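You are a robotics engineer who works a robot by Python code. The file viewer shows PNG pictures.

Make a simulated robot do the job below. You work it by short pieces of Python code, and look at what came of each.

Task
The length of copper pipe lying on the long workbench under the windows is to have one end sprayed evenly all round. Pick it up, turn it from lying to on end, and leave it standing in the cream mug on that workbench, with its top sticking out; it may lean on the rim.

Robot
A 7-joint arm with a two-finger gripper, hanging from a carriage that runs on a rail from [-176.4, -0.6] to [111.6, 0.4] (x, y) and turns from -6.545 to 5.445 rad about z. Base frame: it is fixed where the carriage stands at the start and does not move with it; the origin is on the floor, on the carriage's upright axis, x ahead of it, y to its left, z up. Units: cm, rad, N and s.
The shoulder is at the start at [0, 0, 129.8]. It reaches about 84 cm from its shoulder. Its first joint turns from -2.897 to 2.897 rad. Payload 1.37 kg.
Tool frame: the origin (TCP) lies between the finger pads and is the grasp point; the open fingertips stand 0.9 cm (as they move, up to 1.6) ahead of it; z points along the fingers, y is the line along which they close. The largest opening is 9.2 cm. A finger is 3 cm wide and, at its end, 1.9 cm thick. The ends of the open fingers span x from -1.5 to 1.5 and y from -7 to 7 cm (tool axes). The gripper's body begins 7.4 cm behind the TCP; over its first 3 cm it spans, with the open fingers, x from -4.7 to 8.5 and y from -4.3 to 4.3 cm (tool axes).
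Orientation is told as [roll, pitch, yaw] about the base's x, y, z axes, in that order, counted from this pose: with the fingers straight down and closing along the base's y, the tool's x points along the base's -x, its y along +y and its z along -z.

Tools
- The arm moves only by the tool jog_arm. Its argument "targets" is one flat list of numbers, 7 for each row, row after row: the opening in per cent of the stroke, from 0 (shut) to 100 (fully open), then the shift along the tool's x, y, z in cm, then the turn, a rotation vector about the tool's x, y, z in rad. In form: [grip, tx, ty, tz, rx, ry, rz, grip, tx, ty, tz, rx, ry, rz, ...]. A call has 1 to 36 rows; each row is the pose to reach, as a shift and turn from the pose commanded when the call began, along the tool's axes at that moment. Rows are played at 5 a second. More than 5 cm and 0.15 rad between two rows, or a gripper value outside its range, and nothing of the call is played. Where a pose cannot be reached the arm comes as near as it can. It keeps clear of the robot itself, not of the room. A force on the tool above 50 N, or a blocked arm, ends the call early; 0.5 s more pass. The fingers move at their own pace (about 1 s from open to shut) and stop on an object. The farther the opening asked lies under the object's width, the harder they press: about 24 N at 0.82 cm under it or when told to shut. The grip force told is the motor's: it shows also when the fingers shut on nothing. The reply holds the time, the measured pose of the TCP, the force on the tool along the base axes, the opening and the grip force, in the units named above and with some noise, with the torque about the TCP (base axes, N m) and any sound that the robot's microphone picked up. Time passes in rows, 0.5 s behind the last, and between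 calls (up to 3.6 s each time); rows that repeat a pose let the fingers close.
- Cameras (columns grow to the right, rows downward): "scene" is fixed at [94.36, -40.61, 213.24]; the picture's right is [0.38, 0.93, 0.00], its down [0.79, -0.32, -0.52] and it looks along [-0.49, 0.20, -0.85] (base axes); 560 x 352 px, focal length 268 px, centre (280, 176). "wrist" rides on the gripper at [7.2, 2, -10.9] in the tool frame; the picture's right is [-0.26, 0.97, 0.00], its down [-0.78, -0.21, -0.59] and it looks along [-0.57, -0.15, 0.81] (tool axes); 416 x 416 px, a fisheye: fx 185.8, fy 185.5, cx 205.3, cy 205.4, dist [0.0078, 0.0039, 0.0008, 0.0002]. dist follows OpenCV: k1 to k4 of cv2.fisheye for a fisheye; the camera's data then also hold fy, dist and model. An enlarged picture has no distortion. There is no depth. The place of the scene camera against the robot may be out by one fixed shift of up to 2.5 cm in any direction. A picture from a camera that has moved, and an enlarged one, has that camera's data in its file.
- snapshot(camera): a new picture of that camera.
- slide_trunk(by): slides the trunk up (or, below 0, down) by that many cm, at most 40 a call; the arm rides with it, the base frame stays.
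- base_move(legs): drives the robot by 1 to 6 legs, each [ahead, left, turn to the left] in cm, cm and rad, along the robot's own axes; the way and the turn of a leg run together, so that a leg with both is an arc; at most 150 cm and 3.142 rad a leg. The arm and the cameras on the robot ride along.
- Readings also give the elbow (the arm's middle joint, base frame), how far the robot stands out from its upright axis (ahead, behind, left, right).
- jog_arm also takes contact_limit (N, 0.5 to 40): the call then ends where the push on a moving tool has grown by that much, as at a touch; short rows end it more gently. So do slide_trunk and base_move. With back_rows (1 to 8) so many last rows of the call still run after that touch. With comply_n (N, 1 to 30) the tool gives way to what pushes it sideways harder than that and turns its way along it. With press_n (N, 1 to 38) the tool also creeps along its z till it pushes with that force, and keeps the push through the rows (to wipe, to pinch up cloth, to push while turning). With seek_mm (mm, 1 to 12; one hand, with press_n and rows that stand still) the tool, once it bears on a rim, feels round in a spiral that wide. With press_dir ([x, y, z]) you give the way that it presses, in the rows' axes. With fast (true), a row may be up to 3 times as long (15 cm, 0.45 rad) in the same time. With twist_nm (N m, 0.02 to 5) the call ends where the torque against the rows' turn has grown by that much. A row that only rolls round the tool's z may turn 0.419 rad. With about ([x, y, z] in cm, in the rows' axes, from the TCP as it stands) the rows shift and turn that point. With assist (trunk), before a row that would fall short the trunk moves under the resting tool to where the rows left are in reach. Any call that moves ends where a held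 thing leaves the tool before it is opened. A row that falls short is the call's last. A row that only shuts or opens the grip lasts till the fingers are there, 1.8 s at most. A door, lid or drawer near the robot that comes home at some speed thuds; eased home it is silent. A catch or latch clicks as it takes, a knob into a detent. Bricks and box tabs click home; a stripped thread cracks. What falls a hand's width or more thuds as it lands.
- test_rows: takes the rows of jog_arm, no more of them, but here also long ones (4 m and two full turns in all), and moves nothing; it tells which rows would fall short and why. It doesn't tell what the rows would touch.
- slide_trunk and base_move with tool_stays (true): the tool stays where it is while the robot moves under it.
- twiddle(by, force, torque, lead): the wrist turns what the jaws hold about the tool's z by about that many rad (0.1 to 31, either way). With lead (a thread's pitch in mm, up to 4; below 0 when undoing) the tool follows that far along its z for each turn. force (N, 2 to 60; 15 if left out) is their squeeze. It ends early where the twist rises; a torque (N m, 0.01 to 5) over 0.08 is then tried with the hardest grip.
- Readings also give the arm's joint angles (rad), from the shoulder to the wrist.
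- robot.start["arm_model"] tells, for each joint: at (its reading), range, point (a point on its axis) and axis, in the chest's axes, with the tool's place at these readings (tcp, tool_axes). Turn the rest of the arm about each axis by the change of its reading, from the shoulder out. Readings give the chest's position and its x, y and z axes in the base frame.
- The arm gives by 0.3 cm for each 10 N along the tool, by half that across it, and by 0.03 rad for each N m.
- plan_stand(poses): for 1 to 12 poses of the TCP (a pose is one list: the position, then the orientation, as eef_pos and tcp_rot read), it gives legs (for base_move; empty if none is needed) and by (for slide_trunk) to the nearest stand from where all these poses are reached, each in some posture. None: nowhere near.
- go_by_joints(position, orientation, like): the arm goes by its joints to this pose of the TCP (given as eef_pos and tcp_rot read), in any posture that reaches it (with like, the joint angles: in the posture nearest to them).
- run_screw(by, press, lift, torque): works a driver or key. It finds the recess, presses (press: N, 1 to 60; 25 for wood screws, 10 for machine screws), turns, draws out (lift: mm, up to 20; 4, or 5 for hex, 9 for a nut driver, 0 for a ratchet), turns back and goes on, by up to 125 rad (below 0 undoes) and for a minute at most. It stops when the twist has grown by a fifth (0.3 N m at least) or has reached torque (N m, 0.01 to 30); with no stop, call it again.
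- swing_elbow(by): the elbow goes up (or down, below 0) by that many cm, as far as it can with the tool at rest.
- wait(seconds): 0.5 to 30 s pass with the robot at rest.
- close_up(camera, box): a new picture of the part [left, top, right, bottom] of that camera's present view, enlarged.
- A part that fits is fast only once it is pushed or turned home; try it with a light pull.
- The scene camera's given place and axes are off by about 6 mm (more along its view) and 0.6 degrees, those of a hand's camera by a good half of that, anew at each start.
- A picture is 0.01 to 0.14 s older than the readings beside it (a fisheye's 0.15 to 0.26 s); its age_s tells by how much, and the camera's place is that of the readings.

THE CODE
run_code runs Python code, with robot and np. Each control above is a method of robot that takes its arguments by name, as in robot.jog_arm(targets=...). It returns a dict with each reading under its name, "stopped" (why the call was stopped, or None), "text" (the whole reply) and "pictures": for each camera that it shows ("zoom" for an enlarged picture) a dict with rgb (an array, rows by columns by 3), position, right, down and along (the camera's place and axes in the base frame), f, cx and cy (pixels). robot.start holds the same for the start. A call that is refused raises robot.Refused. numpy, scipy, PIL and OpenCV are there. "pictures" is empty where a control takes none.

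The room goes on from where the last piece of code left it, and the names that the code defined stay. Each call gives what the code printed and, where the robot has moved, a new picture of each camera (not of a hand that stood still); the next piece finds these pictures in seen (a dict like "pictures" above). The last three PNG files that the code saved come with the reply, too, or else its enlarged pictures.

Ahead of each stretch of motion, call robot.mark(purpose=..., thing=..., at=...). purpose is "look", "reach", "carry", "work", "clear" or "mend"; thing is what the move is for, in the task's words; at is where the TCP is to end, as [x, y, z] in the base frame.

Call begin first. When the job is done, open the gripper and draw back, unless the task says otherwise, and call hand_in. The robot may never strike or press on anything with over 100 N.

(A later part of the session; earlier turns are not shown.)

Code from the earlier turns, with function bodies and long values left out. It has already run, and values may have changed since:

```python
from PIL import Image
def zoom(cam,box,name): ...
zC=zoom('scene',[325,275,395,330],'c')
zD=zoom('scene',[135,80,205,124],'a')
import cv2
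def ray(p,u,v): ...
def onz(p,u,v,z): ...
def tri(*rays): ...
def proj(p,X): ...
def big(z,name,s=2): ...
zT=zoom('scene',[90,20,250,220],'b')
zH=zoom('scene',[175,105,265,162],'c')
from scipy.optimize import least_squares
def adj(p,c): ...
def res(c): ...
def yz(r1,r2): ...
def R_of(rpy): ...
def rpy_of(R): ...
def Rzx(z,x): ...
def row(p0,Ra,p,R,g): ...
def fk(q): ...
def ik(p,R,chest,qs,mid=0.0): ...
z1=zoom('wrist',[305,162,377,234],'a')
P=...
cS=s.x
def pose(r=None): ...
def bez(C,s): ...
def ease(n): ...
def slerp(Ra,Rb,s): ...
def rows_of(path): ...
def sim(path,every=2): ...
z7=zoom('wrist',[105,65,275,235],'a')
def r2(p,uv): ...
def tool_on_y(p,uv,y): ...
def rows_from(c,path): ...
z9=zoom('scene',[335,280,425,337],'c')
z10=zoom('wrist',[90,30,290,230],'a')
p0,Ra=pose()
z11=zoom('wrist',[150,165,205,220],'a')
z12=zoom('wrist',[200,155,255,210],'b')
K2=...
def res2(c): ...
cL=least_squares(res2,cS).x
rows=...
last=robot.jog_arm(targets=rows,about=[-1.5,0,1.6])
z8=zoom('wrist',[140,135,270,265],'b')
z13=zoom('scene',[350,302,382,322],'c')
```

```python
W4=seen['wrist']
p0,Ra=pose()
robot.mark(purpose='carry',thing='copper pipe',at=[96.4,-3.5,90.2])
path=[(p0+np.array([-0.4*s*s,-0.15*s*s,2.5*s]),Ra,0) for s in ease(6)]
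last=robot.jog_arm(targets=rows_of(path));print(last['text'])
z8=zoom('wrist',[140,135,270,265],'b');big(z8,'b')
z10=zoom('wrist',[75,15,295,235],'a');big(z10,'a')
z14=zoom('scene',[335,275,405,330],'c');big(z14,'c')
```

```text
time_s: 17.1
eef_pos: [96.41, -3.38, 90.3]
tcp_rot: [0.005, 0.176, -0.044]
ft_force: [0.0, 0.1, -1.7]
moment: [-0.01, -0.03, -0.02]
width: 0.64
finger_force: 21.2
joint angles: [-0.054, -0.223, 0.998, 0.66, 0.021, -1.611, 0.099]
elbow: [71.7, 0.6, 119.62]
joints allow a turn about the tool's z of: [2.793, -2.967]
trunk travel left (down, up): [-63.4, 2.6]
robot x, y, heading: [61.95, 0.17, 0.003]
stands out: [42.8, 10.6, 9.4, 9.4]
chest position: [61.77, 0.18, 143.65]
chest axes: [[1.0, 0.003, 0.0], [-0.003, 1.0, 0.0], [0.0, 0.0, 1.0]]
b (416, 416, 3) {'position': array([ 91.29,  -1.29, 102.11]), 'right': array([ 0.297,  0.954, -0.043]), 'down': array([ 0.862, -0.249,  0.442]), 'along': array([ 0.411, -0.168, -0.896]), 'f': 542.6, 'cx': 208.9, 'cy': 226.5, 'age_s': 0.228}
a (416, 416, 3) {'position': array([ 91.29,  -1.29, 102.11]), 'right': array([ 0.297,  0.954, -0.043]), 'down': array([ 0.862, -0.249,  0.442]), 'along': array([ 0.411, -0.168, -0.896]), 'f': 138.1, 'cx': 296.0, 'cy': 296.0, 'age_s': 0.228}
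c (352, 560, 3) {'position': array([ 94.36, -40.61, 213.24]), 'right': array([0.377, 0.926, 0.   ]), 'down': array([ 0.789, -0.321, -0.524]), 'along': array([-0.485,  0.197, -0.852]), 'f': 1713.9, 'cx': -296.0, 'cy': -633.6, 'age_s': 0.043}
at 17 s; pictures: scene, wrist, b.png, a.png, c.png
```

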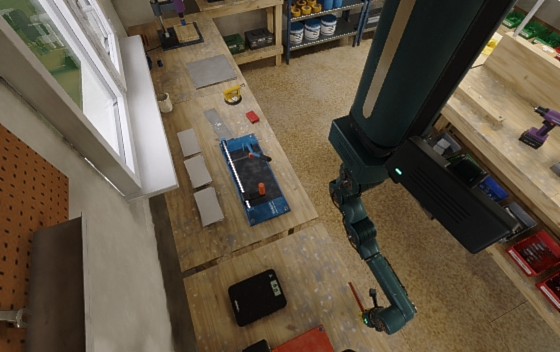

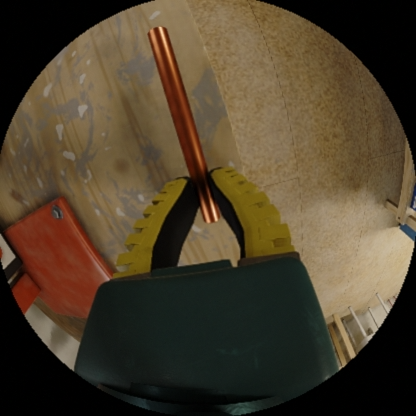

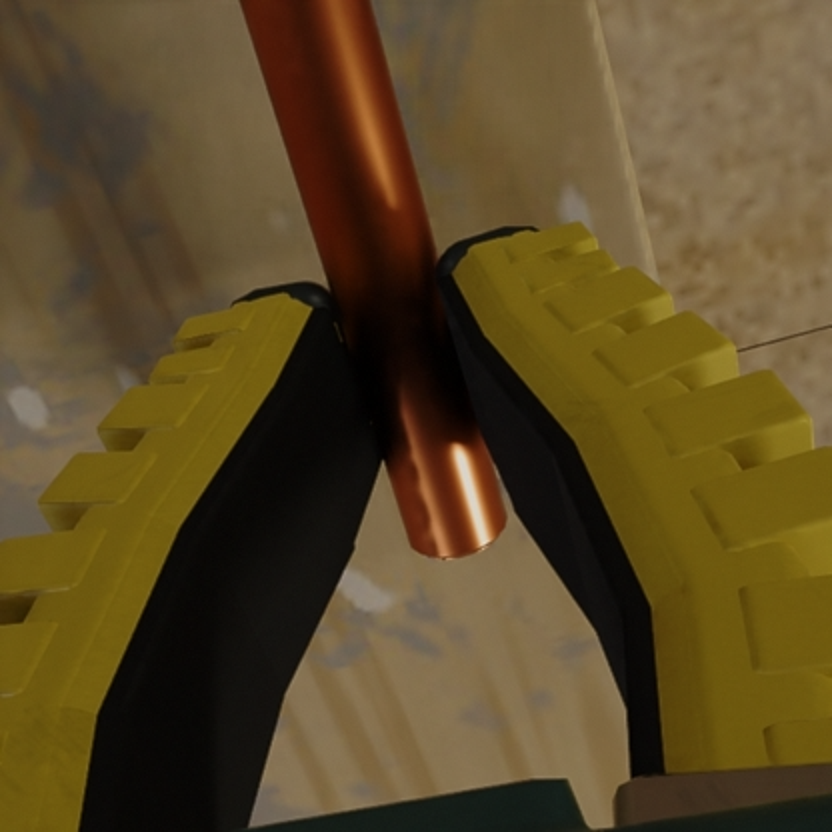

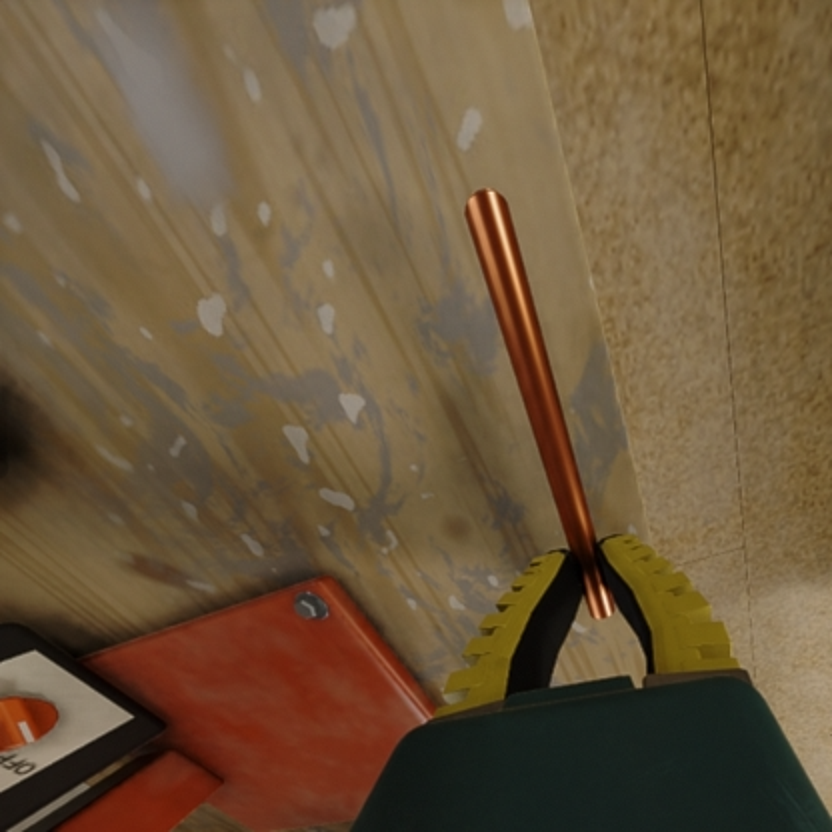

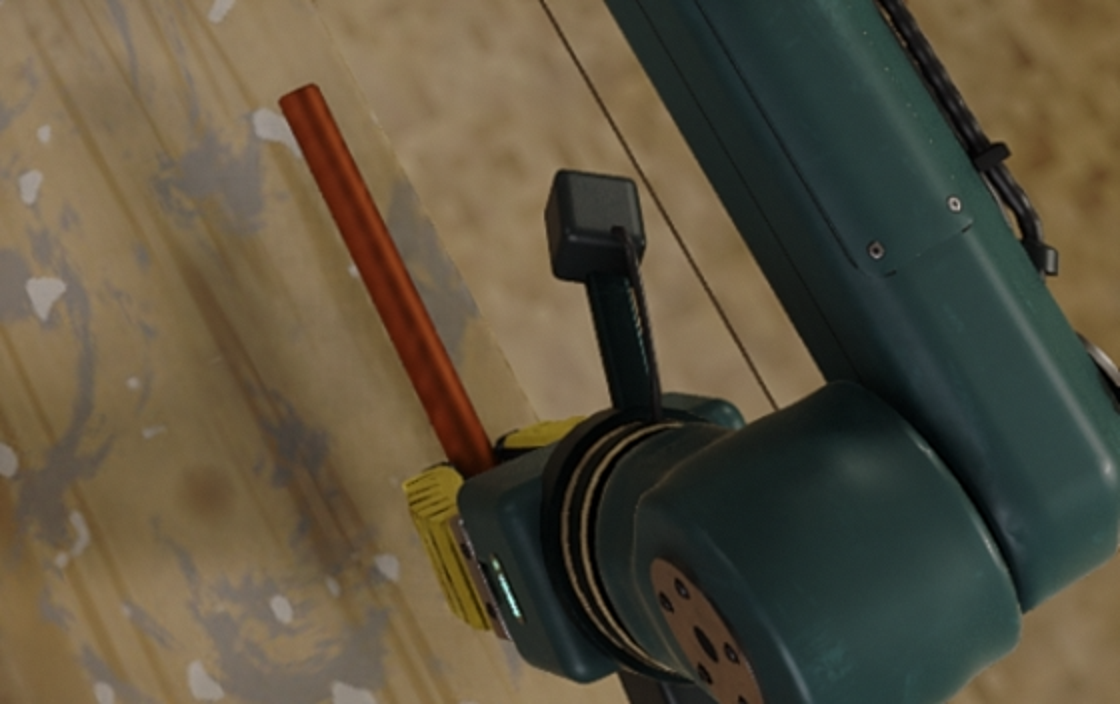

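```python
W5=seen['wrist']
def res3(c):
    r=[]
    for X,b,ub in K2:
        o,d=r2(adj(b,c),ub);r+=list(np.cross(np.array(X)+[0.15,0.27,0.15]-o,d)/0.3)
    for a,ua,b,ub in P[:8]:
        o1,d1=r2(a,ua);o2,d2=r2(adj(b,c),ub)
        n=np.cross(d1,d2);n/=np.linalg.norm(n);r.append((o1-o2)@n/0.3)
    for X,b,ub in [([0.65,-38.45-5.7,99.3],zH,(345,652)),([0.65,-38.45+5.7,99.3],zH,(634,562))]:
        o,d=r2(adj(b,c),ub);r+=list(np.cross(np.array(X)-o,d)/0.8)
    return np.array(r+list(c[:3]/1.5)+list(c[3:]/0.008))
cS=least_squares(res3,cS).x;print(cS,np.round(res3(cS),1))
print('mug bottom',onz(adj(zD,cS),252,225,85.5),[onz(adj(zD,cS),215,141,z) for z in (94,95,96,97)])
print('sill',[onz(adj(zT,cS),a/2,b/2,110.7) for a,b in [(455,58),(586,580)]])
p0,Ra=pose()
w0=p0-22.3*Ra[:,2]
pt=np.radians(10)
Rt=Rzx([0,-np.cos(pt),-np.sin(pt)],[0,0,-1])
path=[]
for s in ease(26):
    R=slerp(Ra,Rt,s**1.35)
    w=bez([w0,[93,-3.5,122],[78,-19,124],[61.8,-26,124]],s)
    path.append((w+22.3*R[:,2],R,0))
sim(path)
bot_t=np.array([0,0,1.6])+13.5*np.array([np.cos(0.177),0,np.sin(0.177)])
print(np.array([p+R@bot_t for p,R,g in path[::3]]))
print(robot.test_rows(targets=rows_of(path))['text'])
```

```text
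[-2.398  1.241 -1.32   0.002  0.005 -0.011] [ 0.2 -0.1 -0.   0.2 -0.2 -0.1  0.5 -0.1 -0.1 -0.2 -0.  -0.  -0.   0.
  0.  -0.   0.   0.  -0.1  0.1  0.   0.1 -0.5  0.3  0.8  0.3 -0.3  0.4
 -0.5 -0.7 -0.9  0.6  0.4 -1.  -0.4 -1.6  0.8 -0.9  0.3  0.7 -1.4]
mug bottom [-58.31  -57.578  85.5  ] [array([-58.739, -57.379,  94.   ]), array([-57.461, -57.227,  95.   ]), array([-56.183, -57.074,  96.   ]), array([-54.905, -56.921,  97.   ])]
sill [array([-101.74 ,  -58.042,  110.7  ]), array([ 20.665, -58.002, 110.7  ])]
0 [96.1 -3.5 90.8] [-0.06 -0.26  1.02  0.69  0.02 -1.62  0.11] 0.0 el [ 71.   1. 120.] wr [100.  -4. 113.]
2 [95.5 -4.1 92. ] [-0.06 -0.34  1.08  0.75 -0.   -1.64  0.13] 0.0 el [ 70.   1. 120.] wr [ 99.  -4. 114.]
4 [94.8 -5.6 93.5] [-0.04 -0.44  1.14  0.84 -0.05 -1.64  0.17] 0.0 el [ 68.   0. 120.] wr [ 97.  -4. 116.]
6 [93.8 -8.1 95.3] [-0.01 -0.56  1.19  0.95 -0.12 -1.62  0.21] 0.0 el [ 66.   0. 120.] wr [ 95.  -5. 117.]
8 [ 92.5 -11.9  97.3] [ 0.05 -0.69  1.22  1.08 -0.21 -1.57  0.25] 0.0 el [ 63.   0. 120.] wr [ 92.  -7. 119.]
10 [ 90.7 -16.7  99.7] [ 0.14 -0.81  1.24  1.21 -0.32 -1.49  0.28] 0.0 el [ 60.   0. 120.] wr [ 88.  -9. 121.]
12 [ 88.1 -22.4 102.4] [ 0.28 -0.85  1.15  1.39 -0.42 -1.38  0.29] 0.0 el [ 58.   1. 119.] wr [ 84. -12. 122.]
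14 [ 84.8 -28.5 105.4] [ 0.47 -0.85  1.03  1.55 -0.49 -1.24  0.28] 0.0 el [ 57.   3. 119.] wr [ 80. -15. 123.]
16 [ 80.7 -34.3 108.8] [ 0.68 -0.85  0.98  1.63 -0.52 -1.06  0.29] 0.0 el [ 57.   4. 118.] wr [ 76. -18. 123.]
18 [ 76.  -39.3 112.1] [ 0.89 -0.83  0.95  1.66 -0.51 -0.88  0.3 ] 0.0 el [ 58.   5. 118.] wr [ 72. -21. 124.]
20 [ 71.1 -43.2 115.2] [ 1.08 -0.78  0.93  1.66 -0.49 -0.72  0.32] 0.0 el [ 59.   5. 118.] wr [ 68. -23. 124.]
22 [ 66.6 -45.9 117.7] [ 1.23 -0.73  0.91  1.64 -0.46 -0.6   0.37] 0.0 el [ 60.   4. 117.] wr [ 65. -25. 124.]
24 [ 63.  -47.5 119.5] [ 1.33 -0.68  0.89  1.63 -0.45 -0.52  0.41] 0.0 el [ 61.   3. 117.] wr [ 63. -26. 124.]
25 [ 61.8 -48.  120.1] [ 1.36 -0.66  0.88  1.62 -0.45 -0.5   0.44] 0.0 el [ 61.   3. 117.] wr [ 62. -26. 124.]
[[ 82.392  -2.791  89.097]
 [ 81.567  -3.511  90.415]
 [ 80.657  -5.946  91.572]
 [ 79.565 -10.931  92.52 ]
 [ 77.958 -18.558  93.771]
 [ 75.339 -27.851  95.953]
 [ 71.451 -37.016  99.183]
 [ 66.798 -44.284 102.801]
 [ 62.73  -48.734 105.715]]
every row is in reach
at 17 s; pictures: scene, wrist
```

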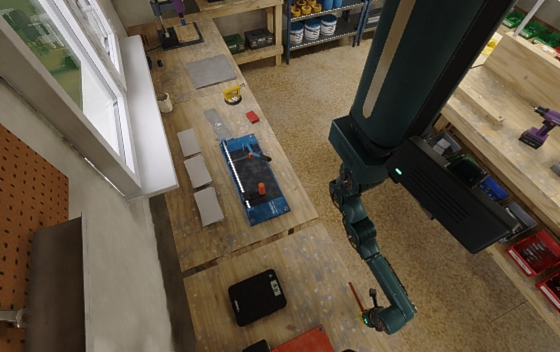

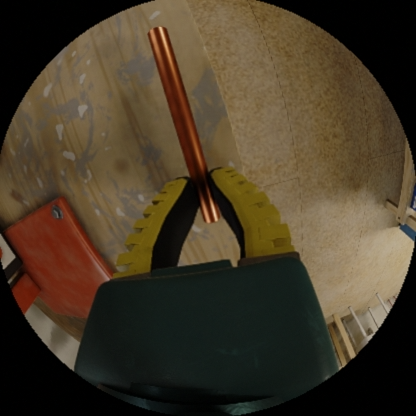

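```python
path=[]
for s in ease(26):
    R=slerp(Ra,Rt,s**1.35)
    w=bez([w0,[91,-3.5,121.5],[75,-18,124],[61.8,-26,124]],s)
    path.append((w+22.3*R[:,2],R,0))
t=robot.test_rows(targets=rows_of(path))['text'];print(t)
if t.startswith('every'):
    robot.mark(purpose='carry',thing='copper pipe',at=[-58,-48,120])
    last=robot.jog_arm(targets=rows_of(path));print(last['text'])
```

```text
every row is in reach
time_s: 19.4
eef_pos: [90.92, -12.42, 97.12]
tcp_rot: [-0.207, -0.115, -0.301]
ft_force: [-0.1, 0.0, 0.7]
moment: [0.01, 0.0, -0.03]
width: 0.04
finger_force: 3.5
joint angles: [0.059, -0.773, 1.236, 1.143, -0.227, -1.545, 0.257]
elbow: [60.84, 0.14, 120.11]
joints allow a turn about the tool's z of: [2.618, -3.142]
trunk travel left (down, up): [-63.4, 2.6]
robot x, y, heading: [61.95, 0.17, 0.003]
stands out: [33.6, 18.0, 9.4, 15.8]
chest position: [61.78, 0.18, 143.65]
chest axes: [[1.0, 0.003, 0.0], [-0.003, 1.0, 0.0], [0.0, 0.0, 1.0]]
stopped in row 10: the held thing left the tool; the commanded pose is now the measured one
at 19 s; pictures: scene, wrist
```

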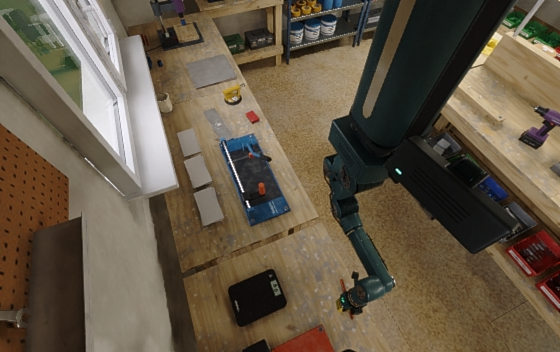

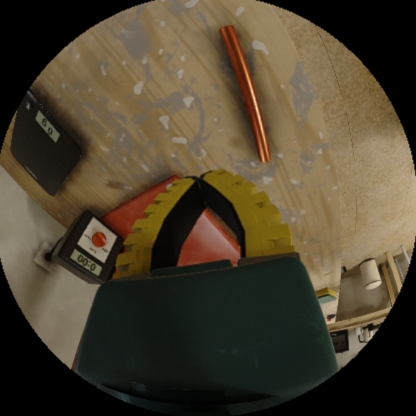

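```python
W6=seen['wrist']
print({k:v for k,v in last.items() if k=='pictures'}['pictures'].keys())
z15=zoom('wrist',[165,15,325,175],'a');big(z15,'a')
z16=zoom('wrist',[140,145,270,275],'b');big(z16,'b')
z17=zoom('scene',[315,270,395,325],'c');big(z17,'c')
r=robot.snapshot(camera='wrist');print(r['text']);print(np.abs(r['pictures']['wrist']['rgb'].astype(int)-W6['rgb']).max())
```

```text
dict_keys([])
a (416, 416, 3) {'position': array([ 84.01,  -5.95, 106.53]), 'right': array([ 0.551,  0.818, -0.166]), 'down': array([ 0.645, -0.291,  0.706]), 'along': array([ 0.529, -0.496, -0.688]), 'f': 166.9, 'cx': 57.9, 'cy': 357.8, 'age_s': 0.247}
b (416, 416, 3) {'position': array([ 84.01,  -5.95, 106.53]), 'right': array([ 0.551,  0.818, -0.166]), 'down': array([ 0.645, -0.291,  0.706]), 'along': array([ 0.529, -0.496, -0.688]), 'f': 543.1, 'cx': 208.7, 'cy': 192.0, 'age_s': 0.247}
c (352, 560, 3) {'position': array([ 94.36, -40.61, 213.24]), 'right': array([0.377, 0.926, 0.   ]), 'down': array([ 0.789, -0.321, -0.524]), 'along': array([-0.485,  0.197, -0.852]), 'f': 1713.9, 'cx': -200.0, 'cy': -601.6, 'age_s': 0.029}
taken
5
at 19 s; pictures: a.png, b.png, c.png
```

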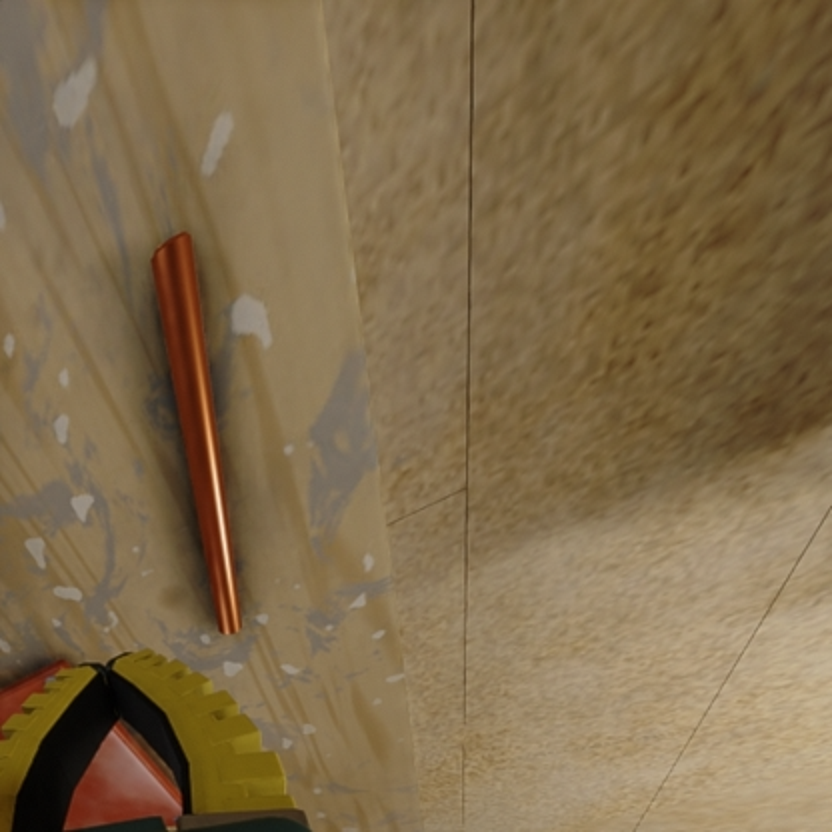

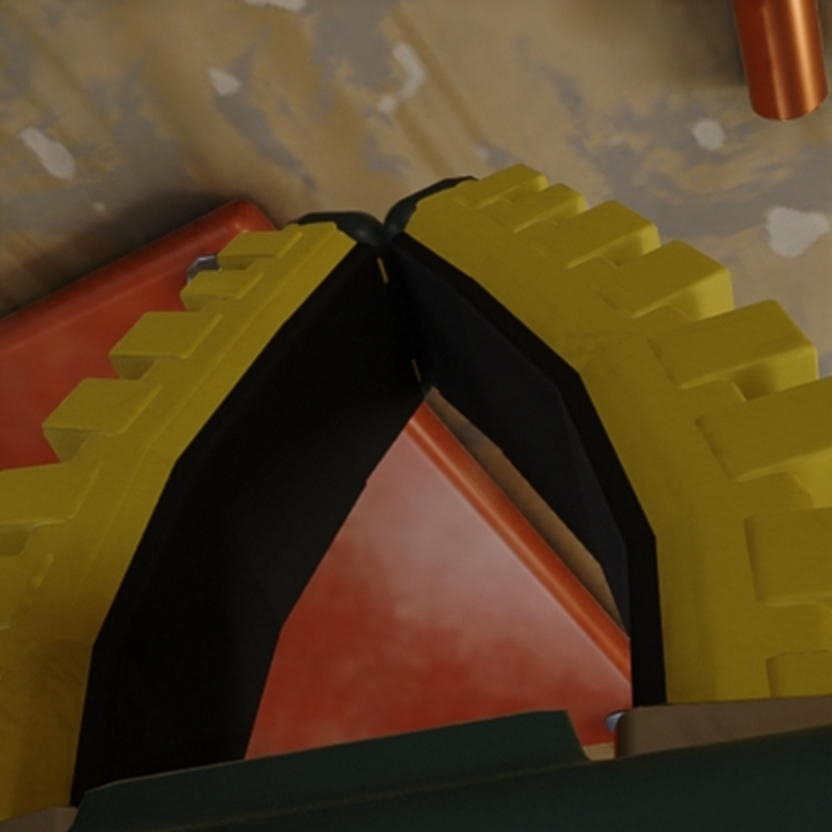

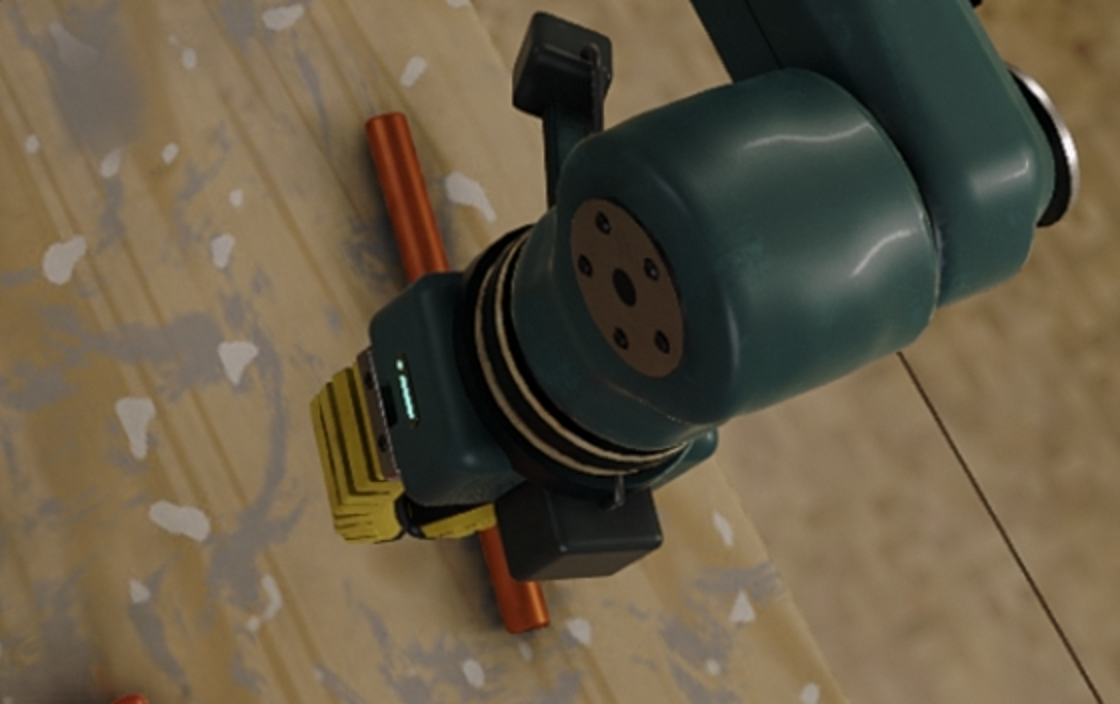

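```python
A=onz(z15,171/2,248/2,86.05);B=onz(z15,230/2,628/2,86.05)
print(A,B,np.linalg.norm(A-B),onz(adj(z17,cL),385/2,120/2,86.1),onz(adj(z17,cL),529/2,627/2,86.1))
u=B-A;u/=np.linalg.norm(u)
Rg3=Rzx([0,0,-1],-u)
G=B-3.5*u+Rg3@np.array([-0.15,0.25,0]);print(G,rpy_of(Rg3))
p0,Ra=pose()
pre=np.array([G[0],G[1],89.6])
path=[(bez([p0,[G[0],G[1],94],pre],s),slerp(Ra,Rg3,s),32) for s in ease(9)]
t=robot.test_rows(targets=rows_of(path))['text'];print(t)
if t.startswith('every'):
    robot.mark(purpose='mend',thing='copper pipe',at=[float(G[0]),float(G[1]),87.4])
    last=robot.jog_arm(targets=rows_of(path));print(last['text'])
    z8=zoom('wrist',[140,135,270,265],'b');big(z8,'b')
```

```text
[80.607 -5.38  86.05 ] [96.085 -9.025 86.05 ] 15.90140329465998 [80.201 -5.246 86.1  ] [95.727 -8.603 86.1  ]
[92.882 -8.014 86.05 ] [ 0.     0.    -0.231]
every row is in reach
time_s: 21.7
eef_pos: [92.75, -7.87, 89.64]
tcp_rot: [0.002, 0.001, -0.231]
ft_force: [-0.1, 0.6, 1.0]
moment: [0.01, -0.01, 0.0]
width: 3.07
finger_force: 2.4
joint angles: [0.07, -0.546, 1.087, 0.918, 0.002, -1.459, 0.166]
elbow: [64.63, 0.17, 118.54]
joints allow a turn about the tool's z of: [2.793, -3.142]
trunk travel left (down, up): [-63.4, 2.6]
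robot x, y, heading: [61.95, 0.17, 0.003]
stands out: [35.9, 15.1, 9.4, 12.7]
chest position: [61.77, 0.18, 143.65]
chest axes: [[1.0, 0.003, 0.0], [-0.003, 1.0, 0.0], [0.0, 0.0, 1.0]]
b (416, 416, 3) {'position': array([ 86.11,  -4.49, 100.49]), 'right': array([0.477, 0.879, 0.001]), 'down': array([ 0.711, -0.386,  0.587]), 'along': array([ 0.516, -0.279, -0.81 ]), 'f': 542.6, 'cx': 208.9, 'cy': 226.5, 'age_s': 0.237}
at 22 s; pictures: scene, wrist, b.png
```

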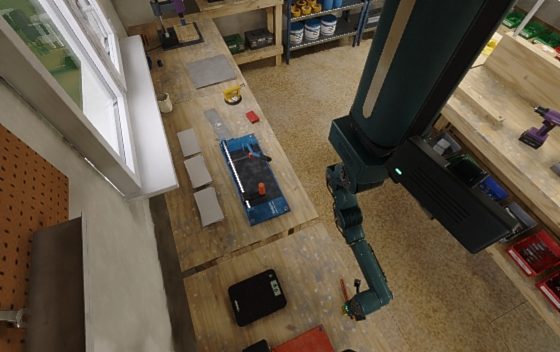

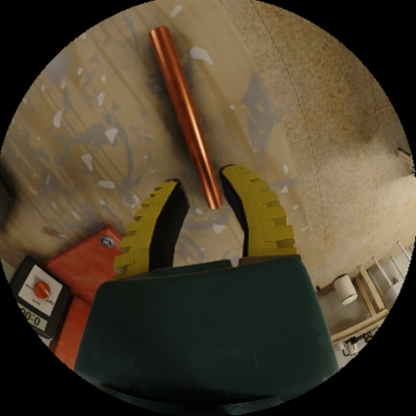

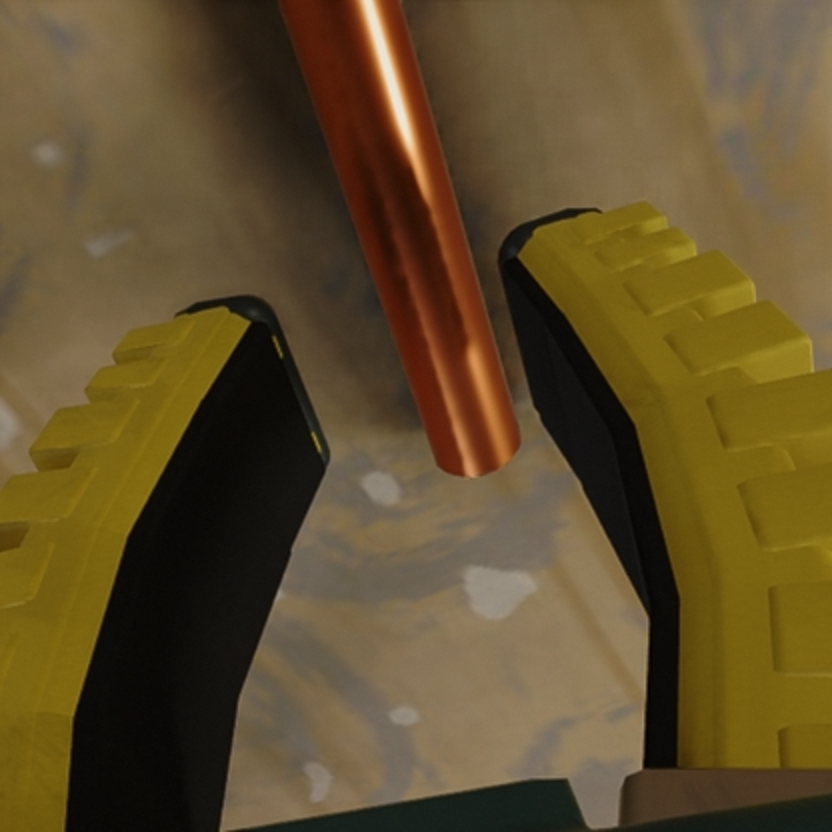

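```python
W7=seen['wrist'];p0,Ra=pose()
def in_tool(p,uv,zt,s=2):
    p0,Ra=pose();o,d=ray(p,uv[0]/s,uv[1]/s);d=Ra.T@d;o=np.array([7.2,2,-10.9]);return o+d*(zt-o[2])/d[2]
zt=89.62-86.05
print(in_tool(z8,(478,450),zt),in_tool(z8,(340,0),zt),in_tool(W7,(159.5,32),zt,1))
print([in_tool(z8,uv,1.55) for uv in [(266,303),(329,457),(500,254),(537,412)]])
print(onz(z8,478/2,450/2,86.05),onz(W7,159.5,32,86.05))
```

```text
[-3.153  0.196  3.57 ] [4.142 0.135 3.57 ] [12.546  0.088  3.57 ]
[array([ 1.285, -1.649,  1.55 ]), array([-1.272, -1.626,  1.55 ]), array([1.167, 1.413, 1.55 ]), array([-1.291,  1.383,  1.55 ])]
[95.738 -8.573 86.05 ] [80.472 -5.095 86.05 ]
at 22 s; pictures: none, as the robot has not moved
```

```python
robot.mark(purpose='mend',thing='copper pipe',at=[92.65,-7.55,87.3])
rows=[]
for k,d in enumerate([0.35,0.8,1.25,1.65,1.95,2.15,2.3,2.45,2.6,2.75,2.9]):
    s=min(1,(k+1)/3);rows+=[32,0.2*s,0.3*s,d,0,0,-0.007*s]
last=robot.jog_arm(targets=rows,contact_limit=9);print(last['text'])
```

```text
time_s: 24.1
eef_pos: [92.68, -7.67, 87.51]
tcp_rot: [0.002, 0.002, -0.224]
ft_force: [-0.7, 0.0, 1.2]
moment: [-0.01, 0.02, 0.01]
width: 3.09
finger_force: 3.1
joint angles: [0.059, -0.515, 1.037, 0.881, 0.002, -1.403, 0.168]
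elbow: [64.81, -0.06, 118.08]
joints allow a turn about the tool's z of: [2.793, -3.142]
trunk travel left (down, up): [-63.4, 2.6]
robot x, y, heading: [61.95, 0.17, 0.003]
stands out: [35.8, 14.6, 9.4, 12.4]
chest position: [61.78, 0.18, 143.65]
chest axes: [[1.0, 0.003, 0.0], [-0.003, 1.0, 0.0], [0.0, 0.0, 1.0]]
stopped in row 10: the force on the tool changed by as much as was asked; the commanded pose now lies on the row's line, as far along as the tool got
at 24 s; pictures: scene, wrist
```

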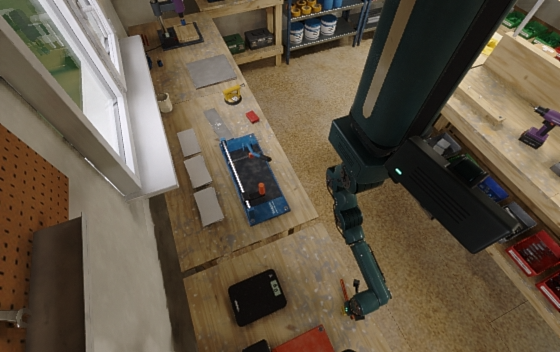

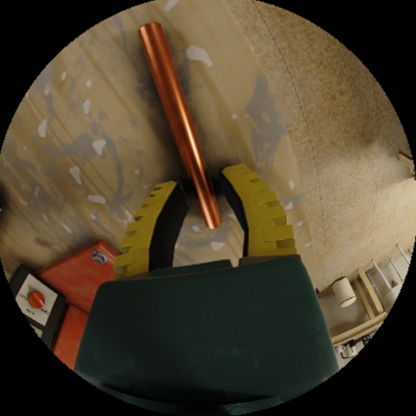

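```python
zO=zoom('wrist',[165,155,245,235],'a');big(zO,'a')
robot.mark(purpose='mend',thing='copper pipe',at=[92.68,-7.65,87.4])
rows=[]
for g,d in [(28,0.2),(22,0.38),(16,0.38),(11,0.38),(7,0.38)]: rows+=[g,0,0,d,0,0,0]
last=robot.jog_arm(targets=rows);print(last['text'])
zP=zoom('wrist',[165,155,245,235],'b');big(zP,'b')
```

```text
a (416, 416, 3) {'position': array([85.86, -4.1 , 98.43]), 'right': array([0.47 , 0.883, 0.001]), 'down': array([ 0.713, -0.381,  0.589]), 'along': array([ 0.52 , -0.276, -0.808]), 'f': 927.9, 'cx': 209.4, 'cy': 263.1, 'age_s': 0.236}
time_s: 26.3
eef_pos: [92.83, -7.53, 87.51]
tcp_rot: [-0.002, -0.002, -0.224]
ft_force: [-1.3, 0.4, 6.1]
mean force: [-1.39, 0.44, 7.04]
moment: [-0.03, 0.06, -0.02]
width: 1.31
finger_force: 16.4
joint angles: [0.056, -0.508, 1.031, 0.878, -0.002, -1.398, 0.169]
elbow: [64.88, 0.22, 117.84]
joints allow a turn about the tool's z of: [2.793, -3.142]
trunk travel left (down, up): [-63.4, 2.6]
robot x, y, heading: [61.95, 0.17, 0.003]
stands out: [35.9, 14.5, 9.4, 12.3]
chest position: [61.78, 0.17, 143.65]
chest axes: [[1.0, 0.0029, 0.0], [-0.0029, 1.0, -0.0001], [0.0, 0.0001, 1.0]]
b (416, 416, 3) {'position': array([85.97, -4.11, 98.33]), 'right': array([ 0.469,  0.883, -0.   ]), 'down': array([ 0.713, -0.378,  0.591]), 'along': array([ 0.522, -0.277, -0.807]), 'f': 927.9, 'cx': 209.4, 'cy': 263.1, 'age_s': 0.236}
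at 26 s; pictures: scene, wrist, a.png, b.png
```

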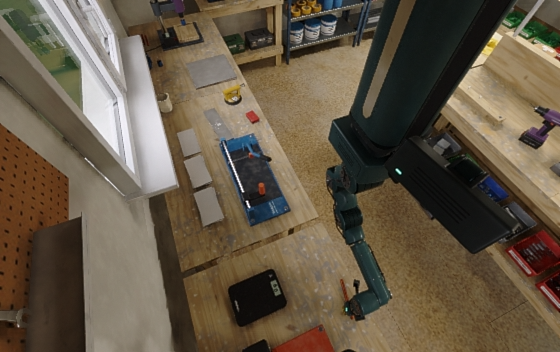

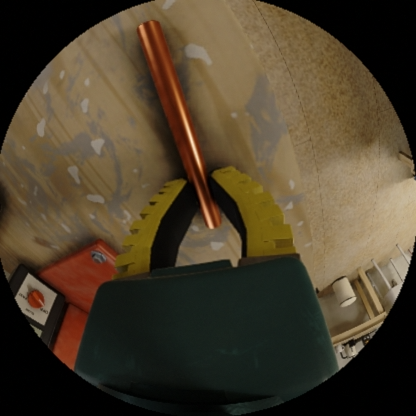

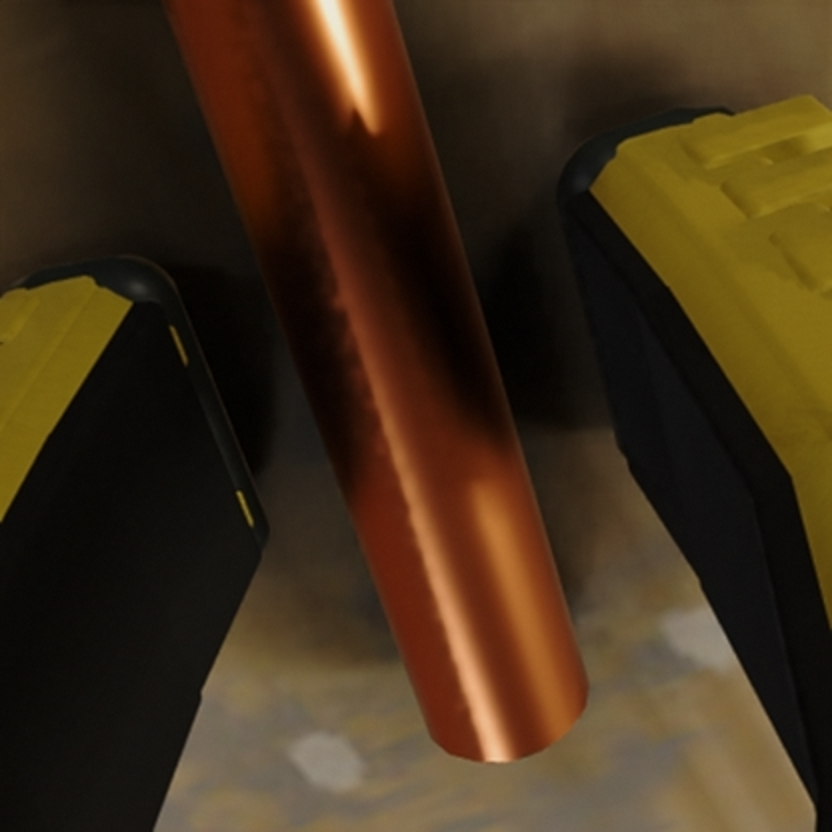

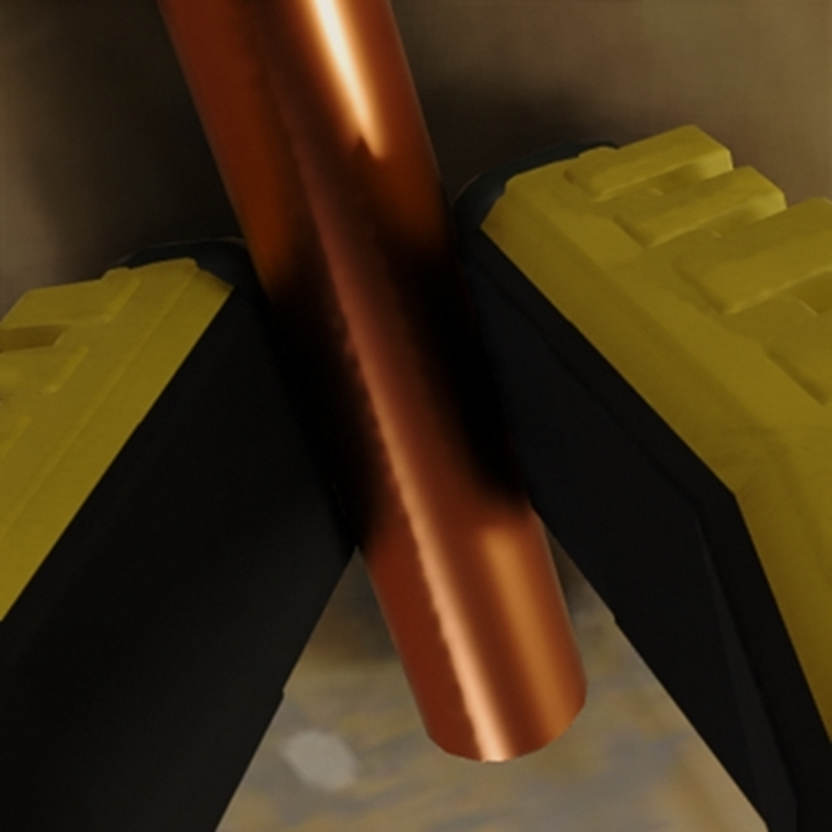

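```python
W8=seen['wrist']
def pipe_feat():
    out=[]
    for box in ([185,195,240,250],[122,10,177,65]):
        z=robot.close_up(camera='wrist',box=box)['pictures']['zoom'];out.append(z)
    return out
def edge(z):
    im=z['rgb'].astype(float);m=((im[...,0]-im[...,1])/(im[...,0]+im[...,1]+10)>0.2).astype(np.uint8)
    m=cv2.morphologyEx(m,cv2.MORPH_OPEN,np.ones((3,3),np.uint8))
    n,l,st,_=cv2.connectedComponentsWithStats(m)
    pts=np.argwhere(np.isin(l,[i for i in range(1,n) if st[i,4]>1500]))[:,::-1]
    h=cv2.convexHull(pts.astype(np.int32));mm=np.zeros_like(m);cv2.fillConvexPoly(mm,h,1)
    ys=np.where(mm.any(1))[0];o=[int(ys[0]),int(ys[-1])]
    for y in (150,200,380):
        xs=np.where(mm[y])[0];o+=[(int(xs[0]),int(xs[-1]))] if len(xs) else []
    return o
F0=pipe_feat();print([edge(z) for z in F0])
robot.mark(purpose='carry',thing='copper pipe',at=[92.7,-7.6,88.6])
rows=[]
for d in (0.2,0.5,0.9,1.3,1.5): rows+=[7,0,0,-d,0,0,0]
last=robot.jog_arm(targets=rows);print(last['text'])
F1=pipe_feat();print([edge(z) for z in F1])
zQ=zoom('wrist',[165,155,245,235],'b');big(zQ,'b')
Image.fromarray(np.vstack([np.hstack([z['rgb'] for z in F]) for F in (F0,F1)])).save('a.png')
```

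```text
[[0, 248, (129, 264), (148, 275)], [119, 365, (335, 382), (353, 396)]]
time_s: 27.7
eef_pos: [92.63, -7.7, 88.66]
tcp_rot: [-0.002, -0.003, -0.224]
ft_force: [0.2, -0.6, -0.4]
moment: [-0.02, -0.01, 0.0]
width: 1.17
finger_force: 13.0
joint angles: [0.059, -0.541, 1.063, 0.911, -0.002, -1.431, 0.166]
elbow: [64.61, 0.09, 118.31]
joints allow a turn about the tool's z of: [2.793, -3.142]
trunk travel left (down, up): [-63.4, 2.6]
robot x, y, heading: [61.95, 0.17, 0.003]
stands out: [35.7, 15.0, 9.4, 12.4]
chest position: [61.77, 0.18, 143.65]
chest axes: [[1.0, 0.003, 0.0], [-0.003, 1.0, 0.0], [0.0, 0.0, 1.0]]
[[0, 244, (131, 264), (149, 274)], [120, 363, (336, 381), (354, 395)]]
b (416, 416, 3) {'position': array([85.85, -4.2 , 99.65]), 'right': array([ 0.468,  0.884, -0.001]), 'down': array([ 0.713, -0.377,  0.591]), 'along': array([ 0.522, -0.277, -0.807]), 'f': 927.9, 'cx': 209.4, 'cy': 263.1, 'age_s': 0.23}
at 28 s; pictures: scene, wrist, b.png, a.png
```

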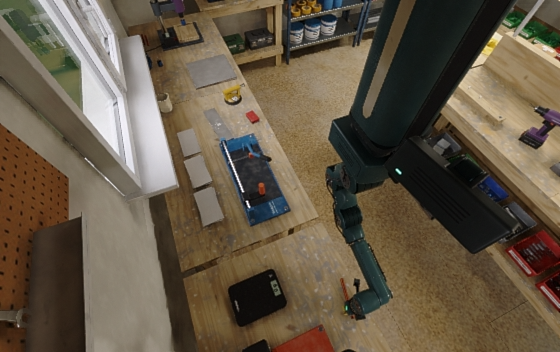

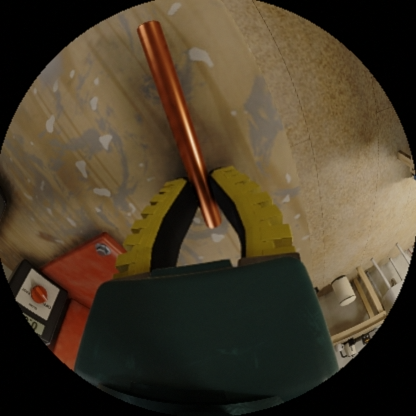

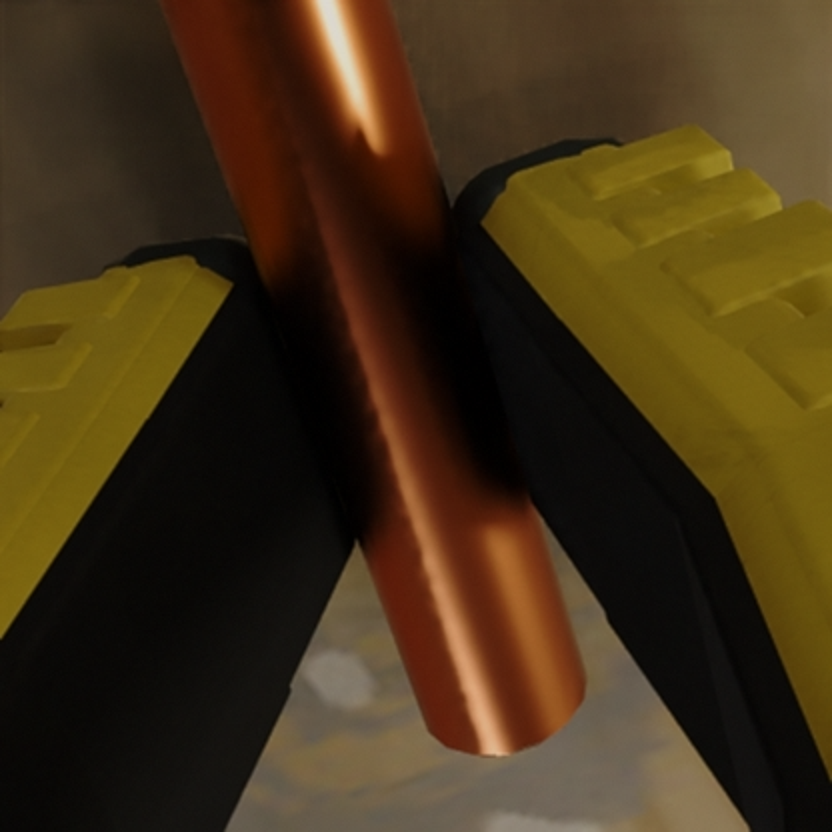

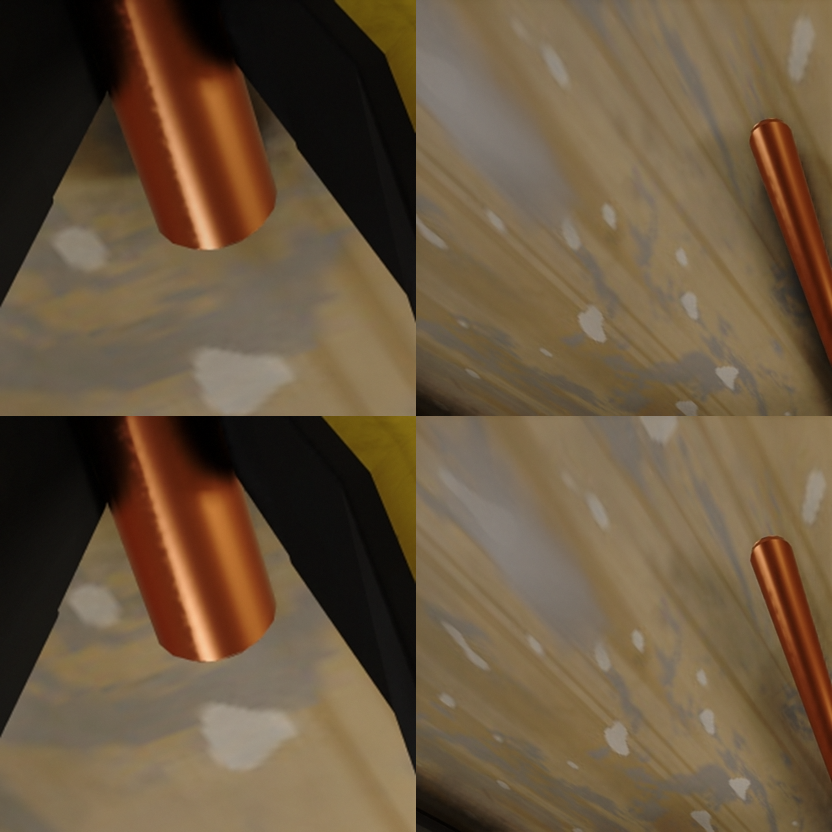

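```python
robot.mark(purpose='mend',thing='copper pipe',at=[92.7,-7.6,88.6])
last=robot.wait(seconds=2);print(last['text'])
F2=pipe_feat();print([edge(z) for z in F2])
zR=zoom('wrist',[165,155,245,235],'b');big(zR,'b')
def shift(a,b,box):
    x0,y0,x1,y1=box
    A_=cv2.cvtColor(a['rgb'],cv2.COLOR_RGB2GRAY).astype(np.float32)[y0:y1,x0:x1];B_=cv2.cvtColor(b['rgb'],cv2.COLOR_RGB2GRAY).astype(np.float32)[y0:y1,x0:x1]
    w=np.eye(2,3,dtype=np.float32);cv2.findTransformECC(A_,B_,w,cv2.MOTION_TRANSLATION);return w[:,2]
print('near end',shift(F1[0],F2[0],(140,170,285,265)),'far end',shift(F1[1],F2[1],(325,108,390,170)),'tipL',shift(zQ,zR,(70,125,120,175)),'tipR',shift(zQ,zR,(235,80,285,130)))
```

```text
time_s: 29.7
eef_pos: [92.63, -7.69, 88.64]
tcp_rot: [-0.002, -0.002, -0.224]
ft_force: [-0.1, -0.8, -0.9]
mean force: [-0.07, -0.16, -0.42]
moment: [-0.01, -0.04, 0.02]
width: 1.17
finger_force: 13.4
joint angles: [0.059, -0.539, 1.063, 0.911, -0.002, -1.431, 0.166]
elbow: [64.24, -0.09, 118.31]
trunk travel left (down, up): [-63.4, 2.6]
robot x, y, heading: [61.95, 0.17, 0.003]
stands out: [35.7, 15.0, 9.4, 12.4]
chest position: [61.78, 0.18, 143.65]
chest axes: [[1.0, 0.003, 0.0], [-0.003, 1.0, 0.0], [0.0, 0.0, 1.0]]
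[[0, 244, (131, 264), (149, 274)], [120, 362, (336, 381), (354, 395)]]
b (416, 416, 3) {'position': array([85.86, -4.2 , 99.64]), 'right': array([ 0.468,  0.884, -0.001]), 'down': array([ 0.713, -0.377,  0.591]), 'along': array([ 0.522, -0.277, -0.807]), 'f': 927.9, 'cx': 209.4, 'cy': 263.1, 'age_s': 0.221}
near end [0.046 0.15 ] far end [0.04  0.087] tipL [-0.022 -0.02 ] tipR [-0.028  0.007]
at 30 s; pictures: scene, wrist, b.png
```

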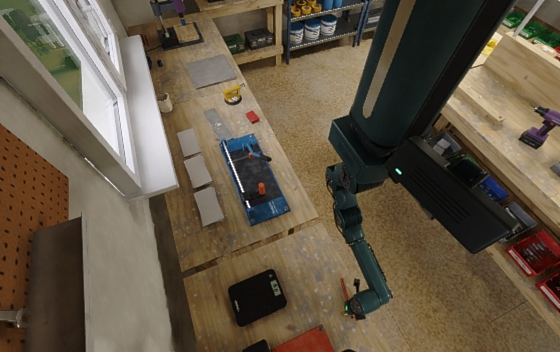

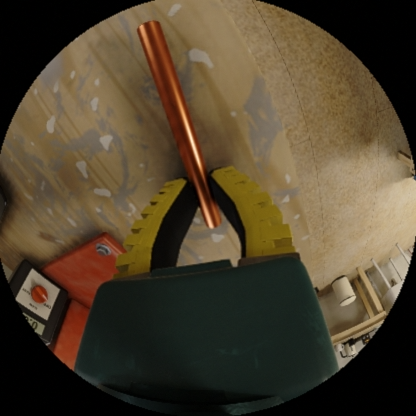

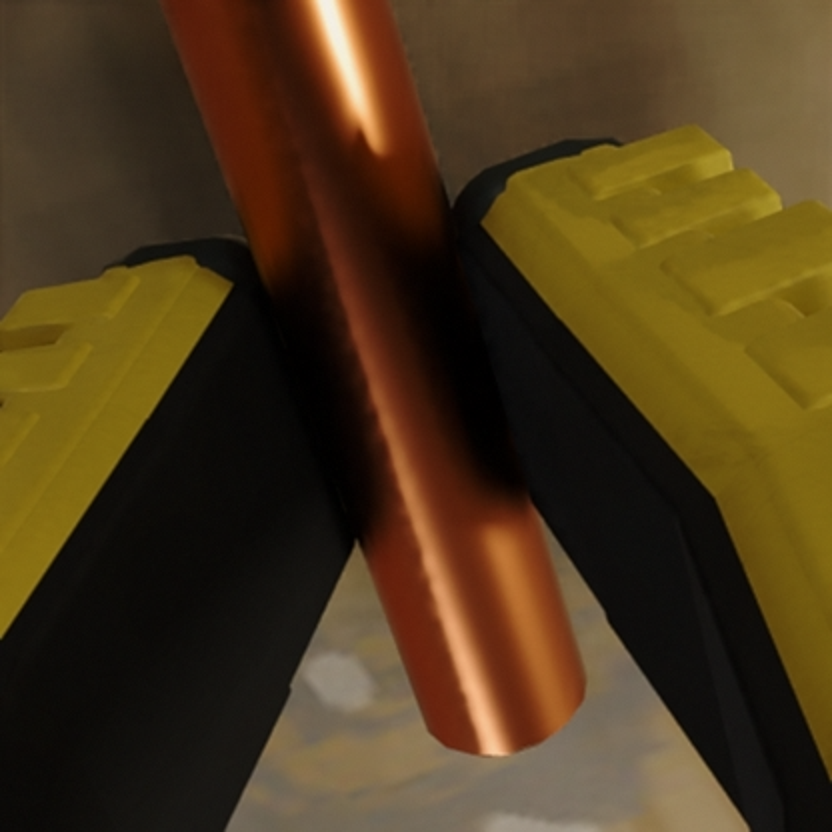

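```python
p0,Ra=pose();w0=p0-22.3*Ra[:,2]
Rt=Rzx([0,-1,0],[0,0,-1])
path=[]
for s in ease(28):
    R=slerp(Ra,Rt,s**1.3)
    w=bez([w0,[87,-8,120],[73,-18,123],[61.8,-26,123]],s)
    path.append((w+22.3*R[:,2],R,7))
sim(path,3)
bot_t=np.array([12.3,0,1.3])
print(np.array([p+R@bot_t for p,R,g in path[::3]]))
t=robot.test_rows(targets=rows_of(path))['text'];print(t)
if t.startswith('every'):
    robot.mark(purpose='carry',thing='copper pipe',at=[-58,-48,123])
    last=robot.jog_arm(targets=rows_of(path));print(last['text'])
    F3=pipe_feat();print([edge(z) for z in F3])
    zR=zoom('wrist',[165,155,245,235],'b');big(zR,'b')
```

```text
0 [92.5 -7.8 89. ] [ 0.06 -0.55  1.07  0.92 -0.01 -1.43  0.17] 0.0 el [ 64.   0. 119.] wr [ 92.  -8. 111.]
3 [91.9 -9.2 90.9] [ 0.07 -0.64  1.11  1.01 -0.05 -1.44  0.2 ] 0.0 el [ 63.   0. 119.] wr [ 91.  -8. 113.]
6 [ 91.1 -12.3  93.6] [ 0.11 -0.75  1.15  1.13 -0.15 -1.4   0.25] 0.0 el [ 60.   0. 119.] wr [ 89.  -9. 115.]
9 [ 89.5 -17.4  97. ] [ 0.2  -0.85  1.13  1.3  -0.28 -1.33  0.29] 0.0 el [ 58.   1. 119.] wr [ 85. -10. 118.]
12 [ 86.7 -24.1 101.3] [ 0.36 -0.85  0.96  1.55 -0.41 -1.22  0.3 ] 0.0 el [ 56.   3. 118.] wr [ 81. -13. 120.]
15 [ 82.4 -31.4 106.4] [ 0.6  -0.85  0.87  1.69 -0.5  -1.02  0.3 ] 0.0 el [ 55.   5. 118.] wr [ 76. -16. 121.]
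18 [ 76.9 -38.2 111.9] [ 0.87 -0.82  0.84  1.74 -0.53 -0.78  0.3 ] 0.0 el [ 57.   6. 118.] wr [ 71. -19. 122.]
21 [ 70.9 -43.4 116.9] [ 1.11 -0.74  0.8   1.73 -0.52 -0.56  0.35] 0.0 el [ 59.   6. 117.] wr [ 67. -22. 123.]
24 [ 65.4 -46.7 120.7] [ 1.28 -0.64  0.75  1.71 -0.56 -0.41  0.47] 0.0 el [ 61.   4. 116.] wr [ 64. -25. 123.]
27 [ 61.8 -48.3 123. ] [ 1.38 -0.54  0.68  1.69 -0.63 -0.32  0.61] 0.0 el [ 61.   3. 115.] wr [ 62. -26. 123.]
[[ 80.499  -5.062  87.65 ]
 [ 80.142  -6.058  88.909]
 [ 79.741  -8.532  90.354]
 [ 79.055 -12.951  92.003]
 [ 77.759 -19.342  94.15 ]
 [ 75.542 -27.082  97.101]
 [ 72.305 -35.016 100.832]
 [ 68.371 -41.884 104.854]
 [ 64.528 -46.835 108.39 ]
 [ 61.8   -49.6   110.7  ]]
every row is in reach
time_s: 35.8
eef_pos: [61.72, -48.4, 122.92]
tcp_rot: [-0.227, -1.564, -1.341]
ft_force: [0.1, -0.1, 0.2]
moment: [-0.05, -0.01, 0.0]
width: 1.17
finger_force: 13.2
joint angles: [1.396, -0.635, 0.843, 1.58, -0.675, -0.281, 0.656]
elbow: [61.19, 2.56, 116.34]
joints allow a turn about the tool's z of: [2.443, -5.585]
trunk travel left (down, up): [-63.4, 2.6]
robot x, y, heading: [61.95, 0.17, 0.003]
stands out: [32.0, 9.4, 16.7, 50.2]
chest position: [61.78, 0.18, 143.65]
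chest axes: [[1.0, 0.003, 0.0], [-0.003, 1.0, 0.0001], [0.0, -0.0001, 1.0]]
[[0, 390, (89, 306), (87, 335), (131, 268)], [121, 359, (337, 380), (355, 395)]]
b (416, 416, 3) {'position': array([ 63.6 , -37.49, 115.48]), 'right': array([0.965, 0.002, 0.261]), 'down': array([-0.213,  0.584,  0.784]), 'along': array([-0.151, -0.812,  0.564]), 'f': 927.9, 'cx': 209.4, 'cy': 263.1, 'age_s': 0.244}
at 36 s; pictures: scene, wrist, b.png
```

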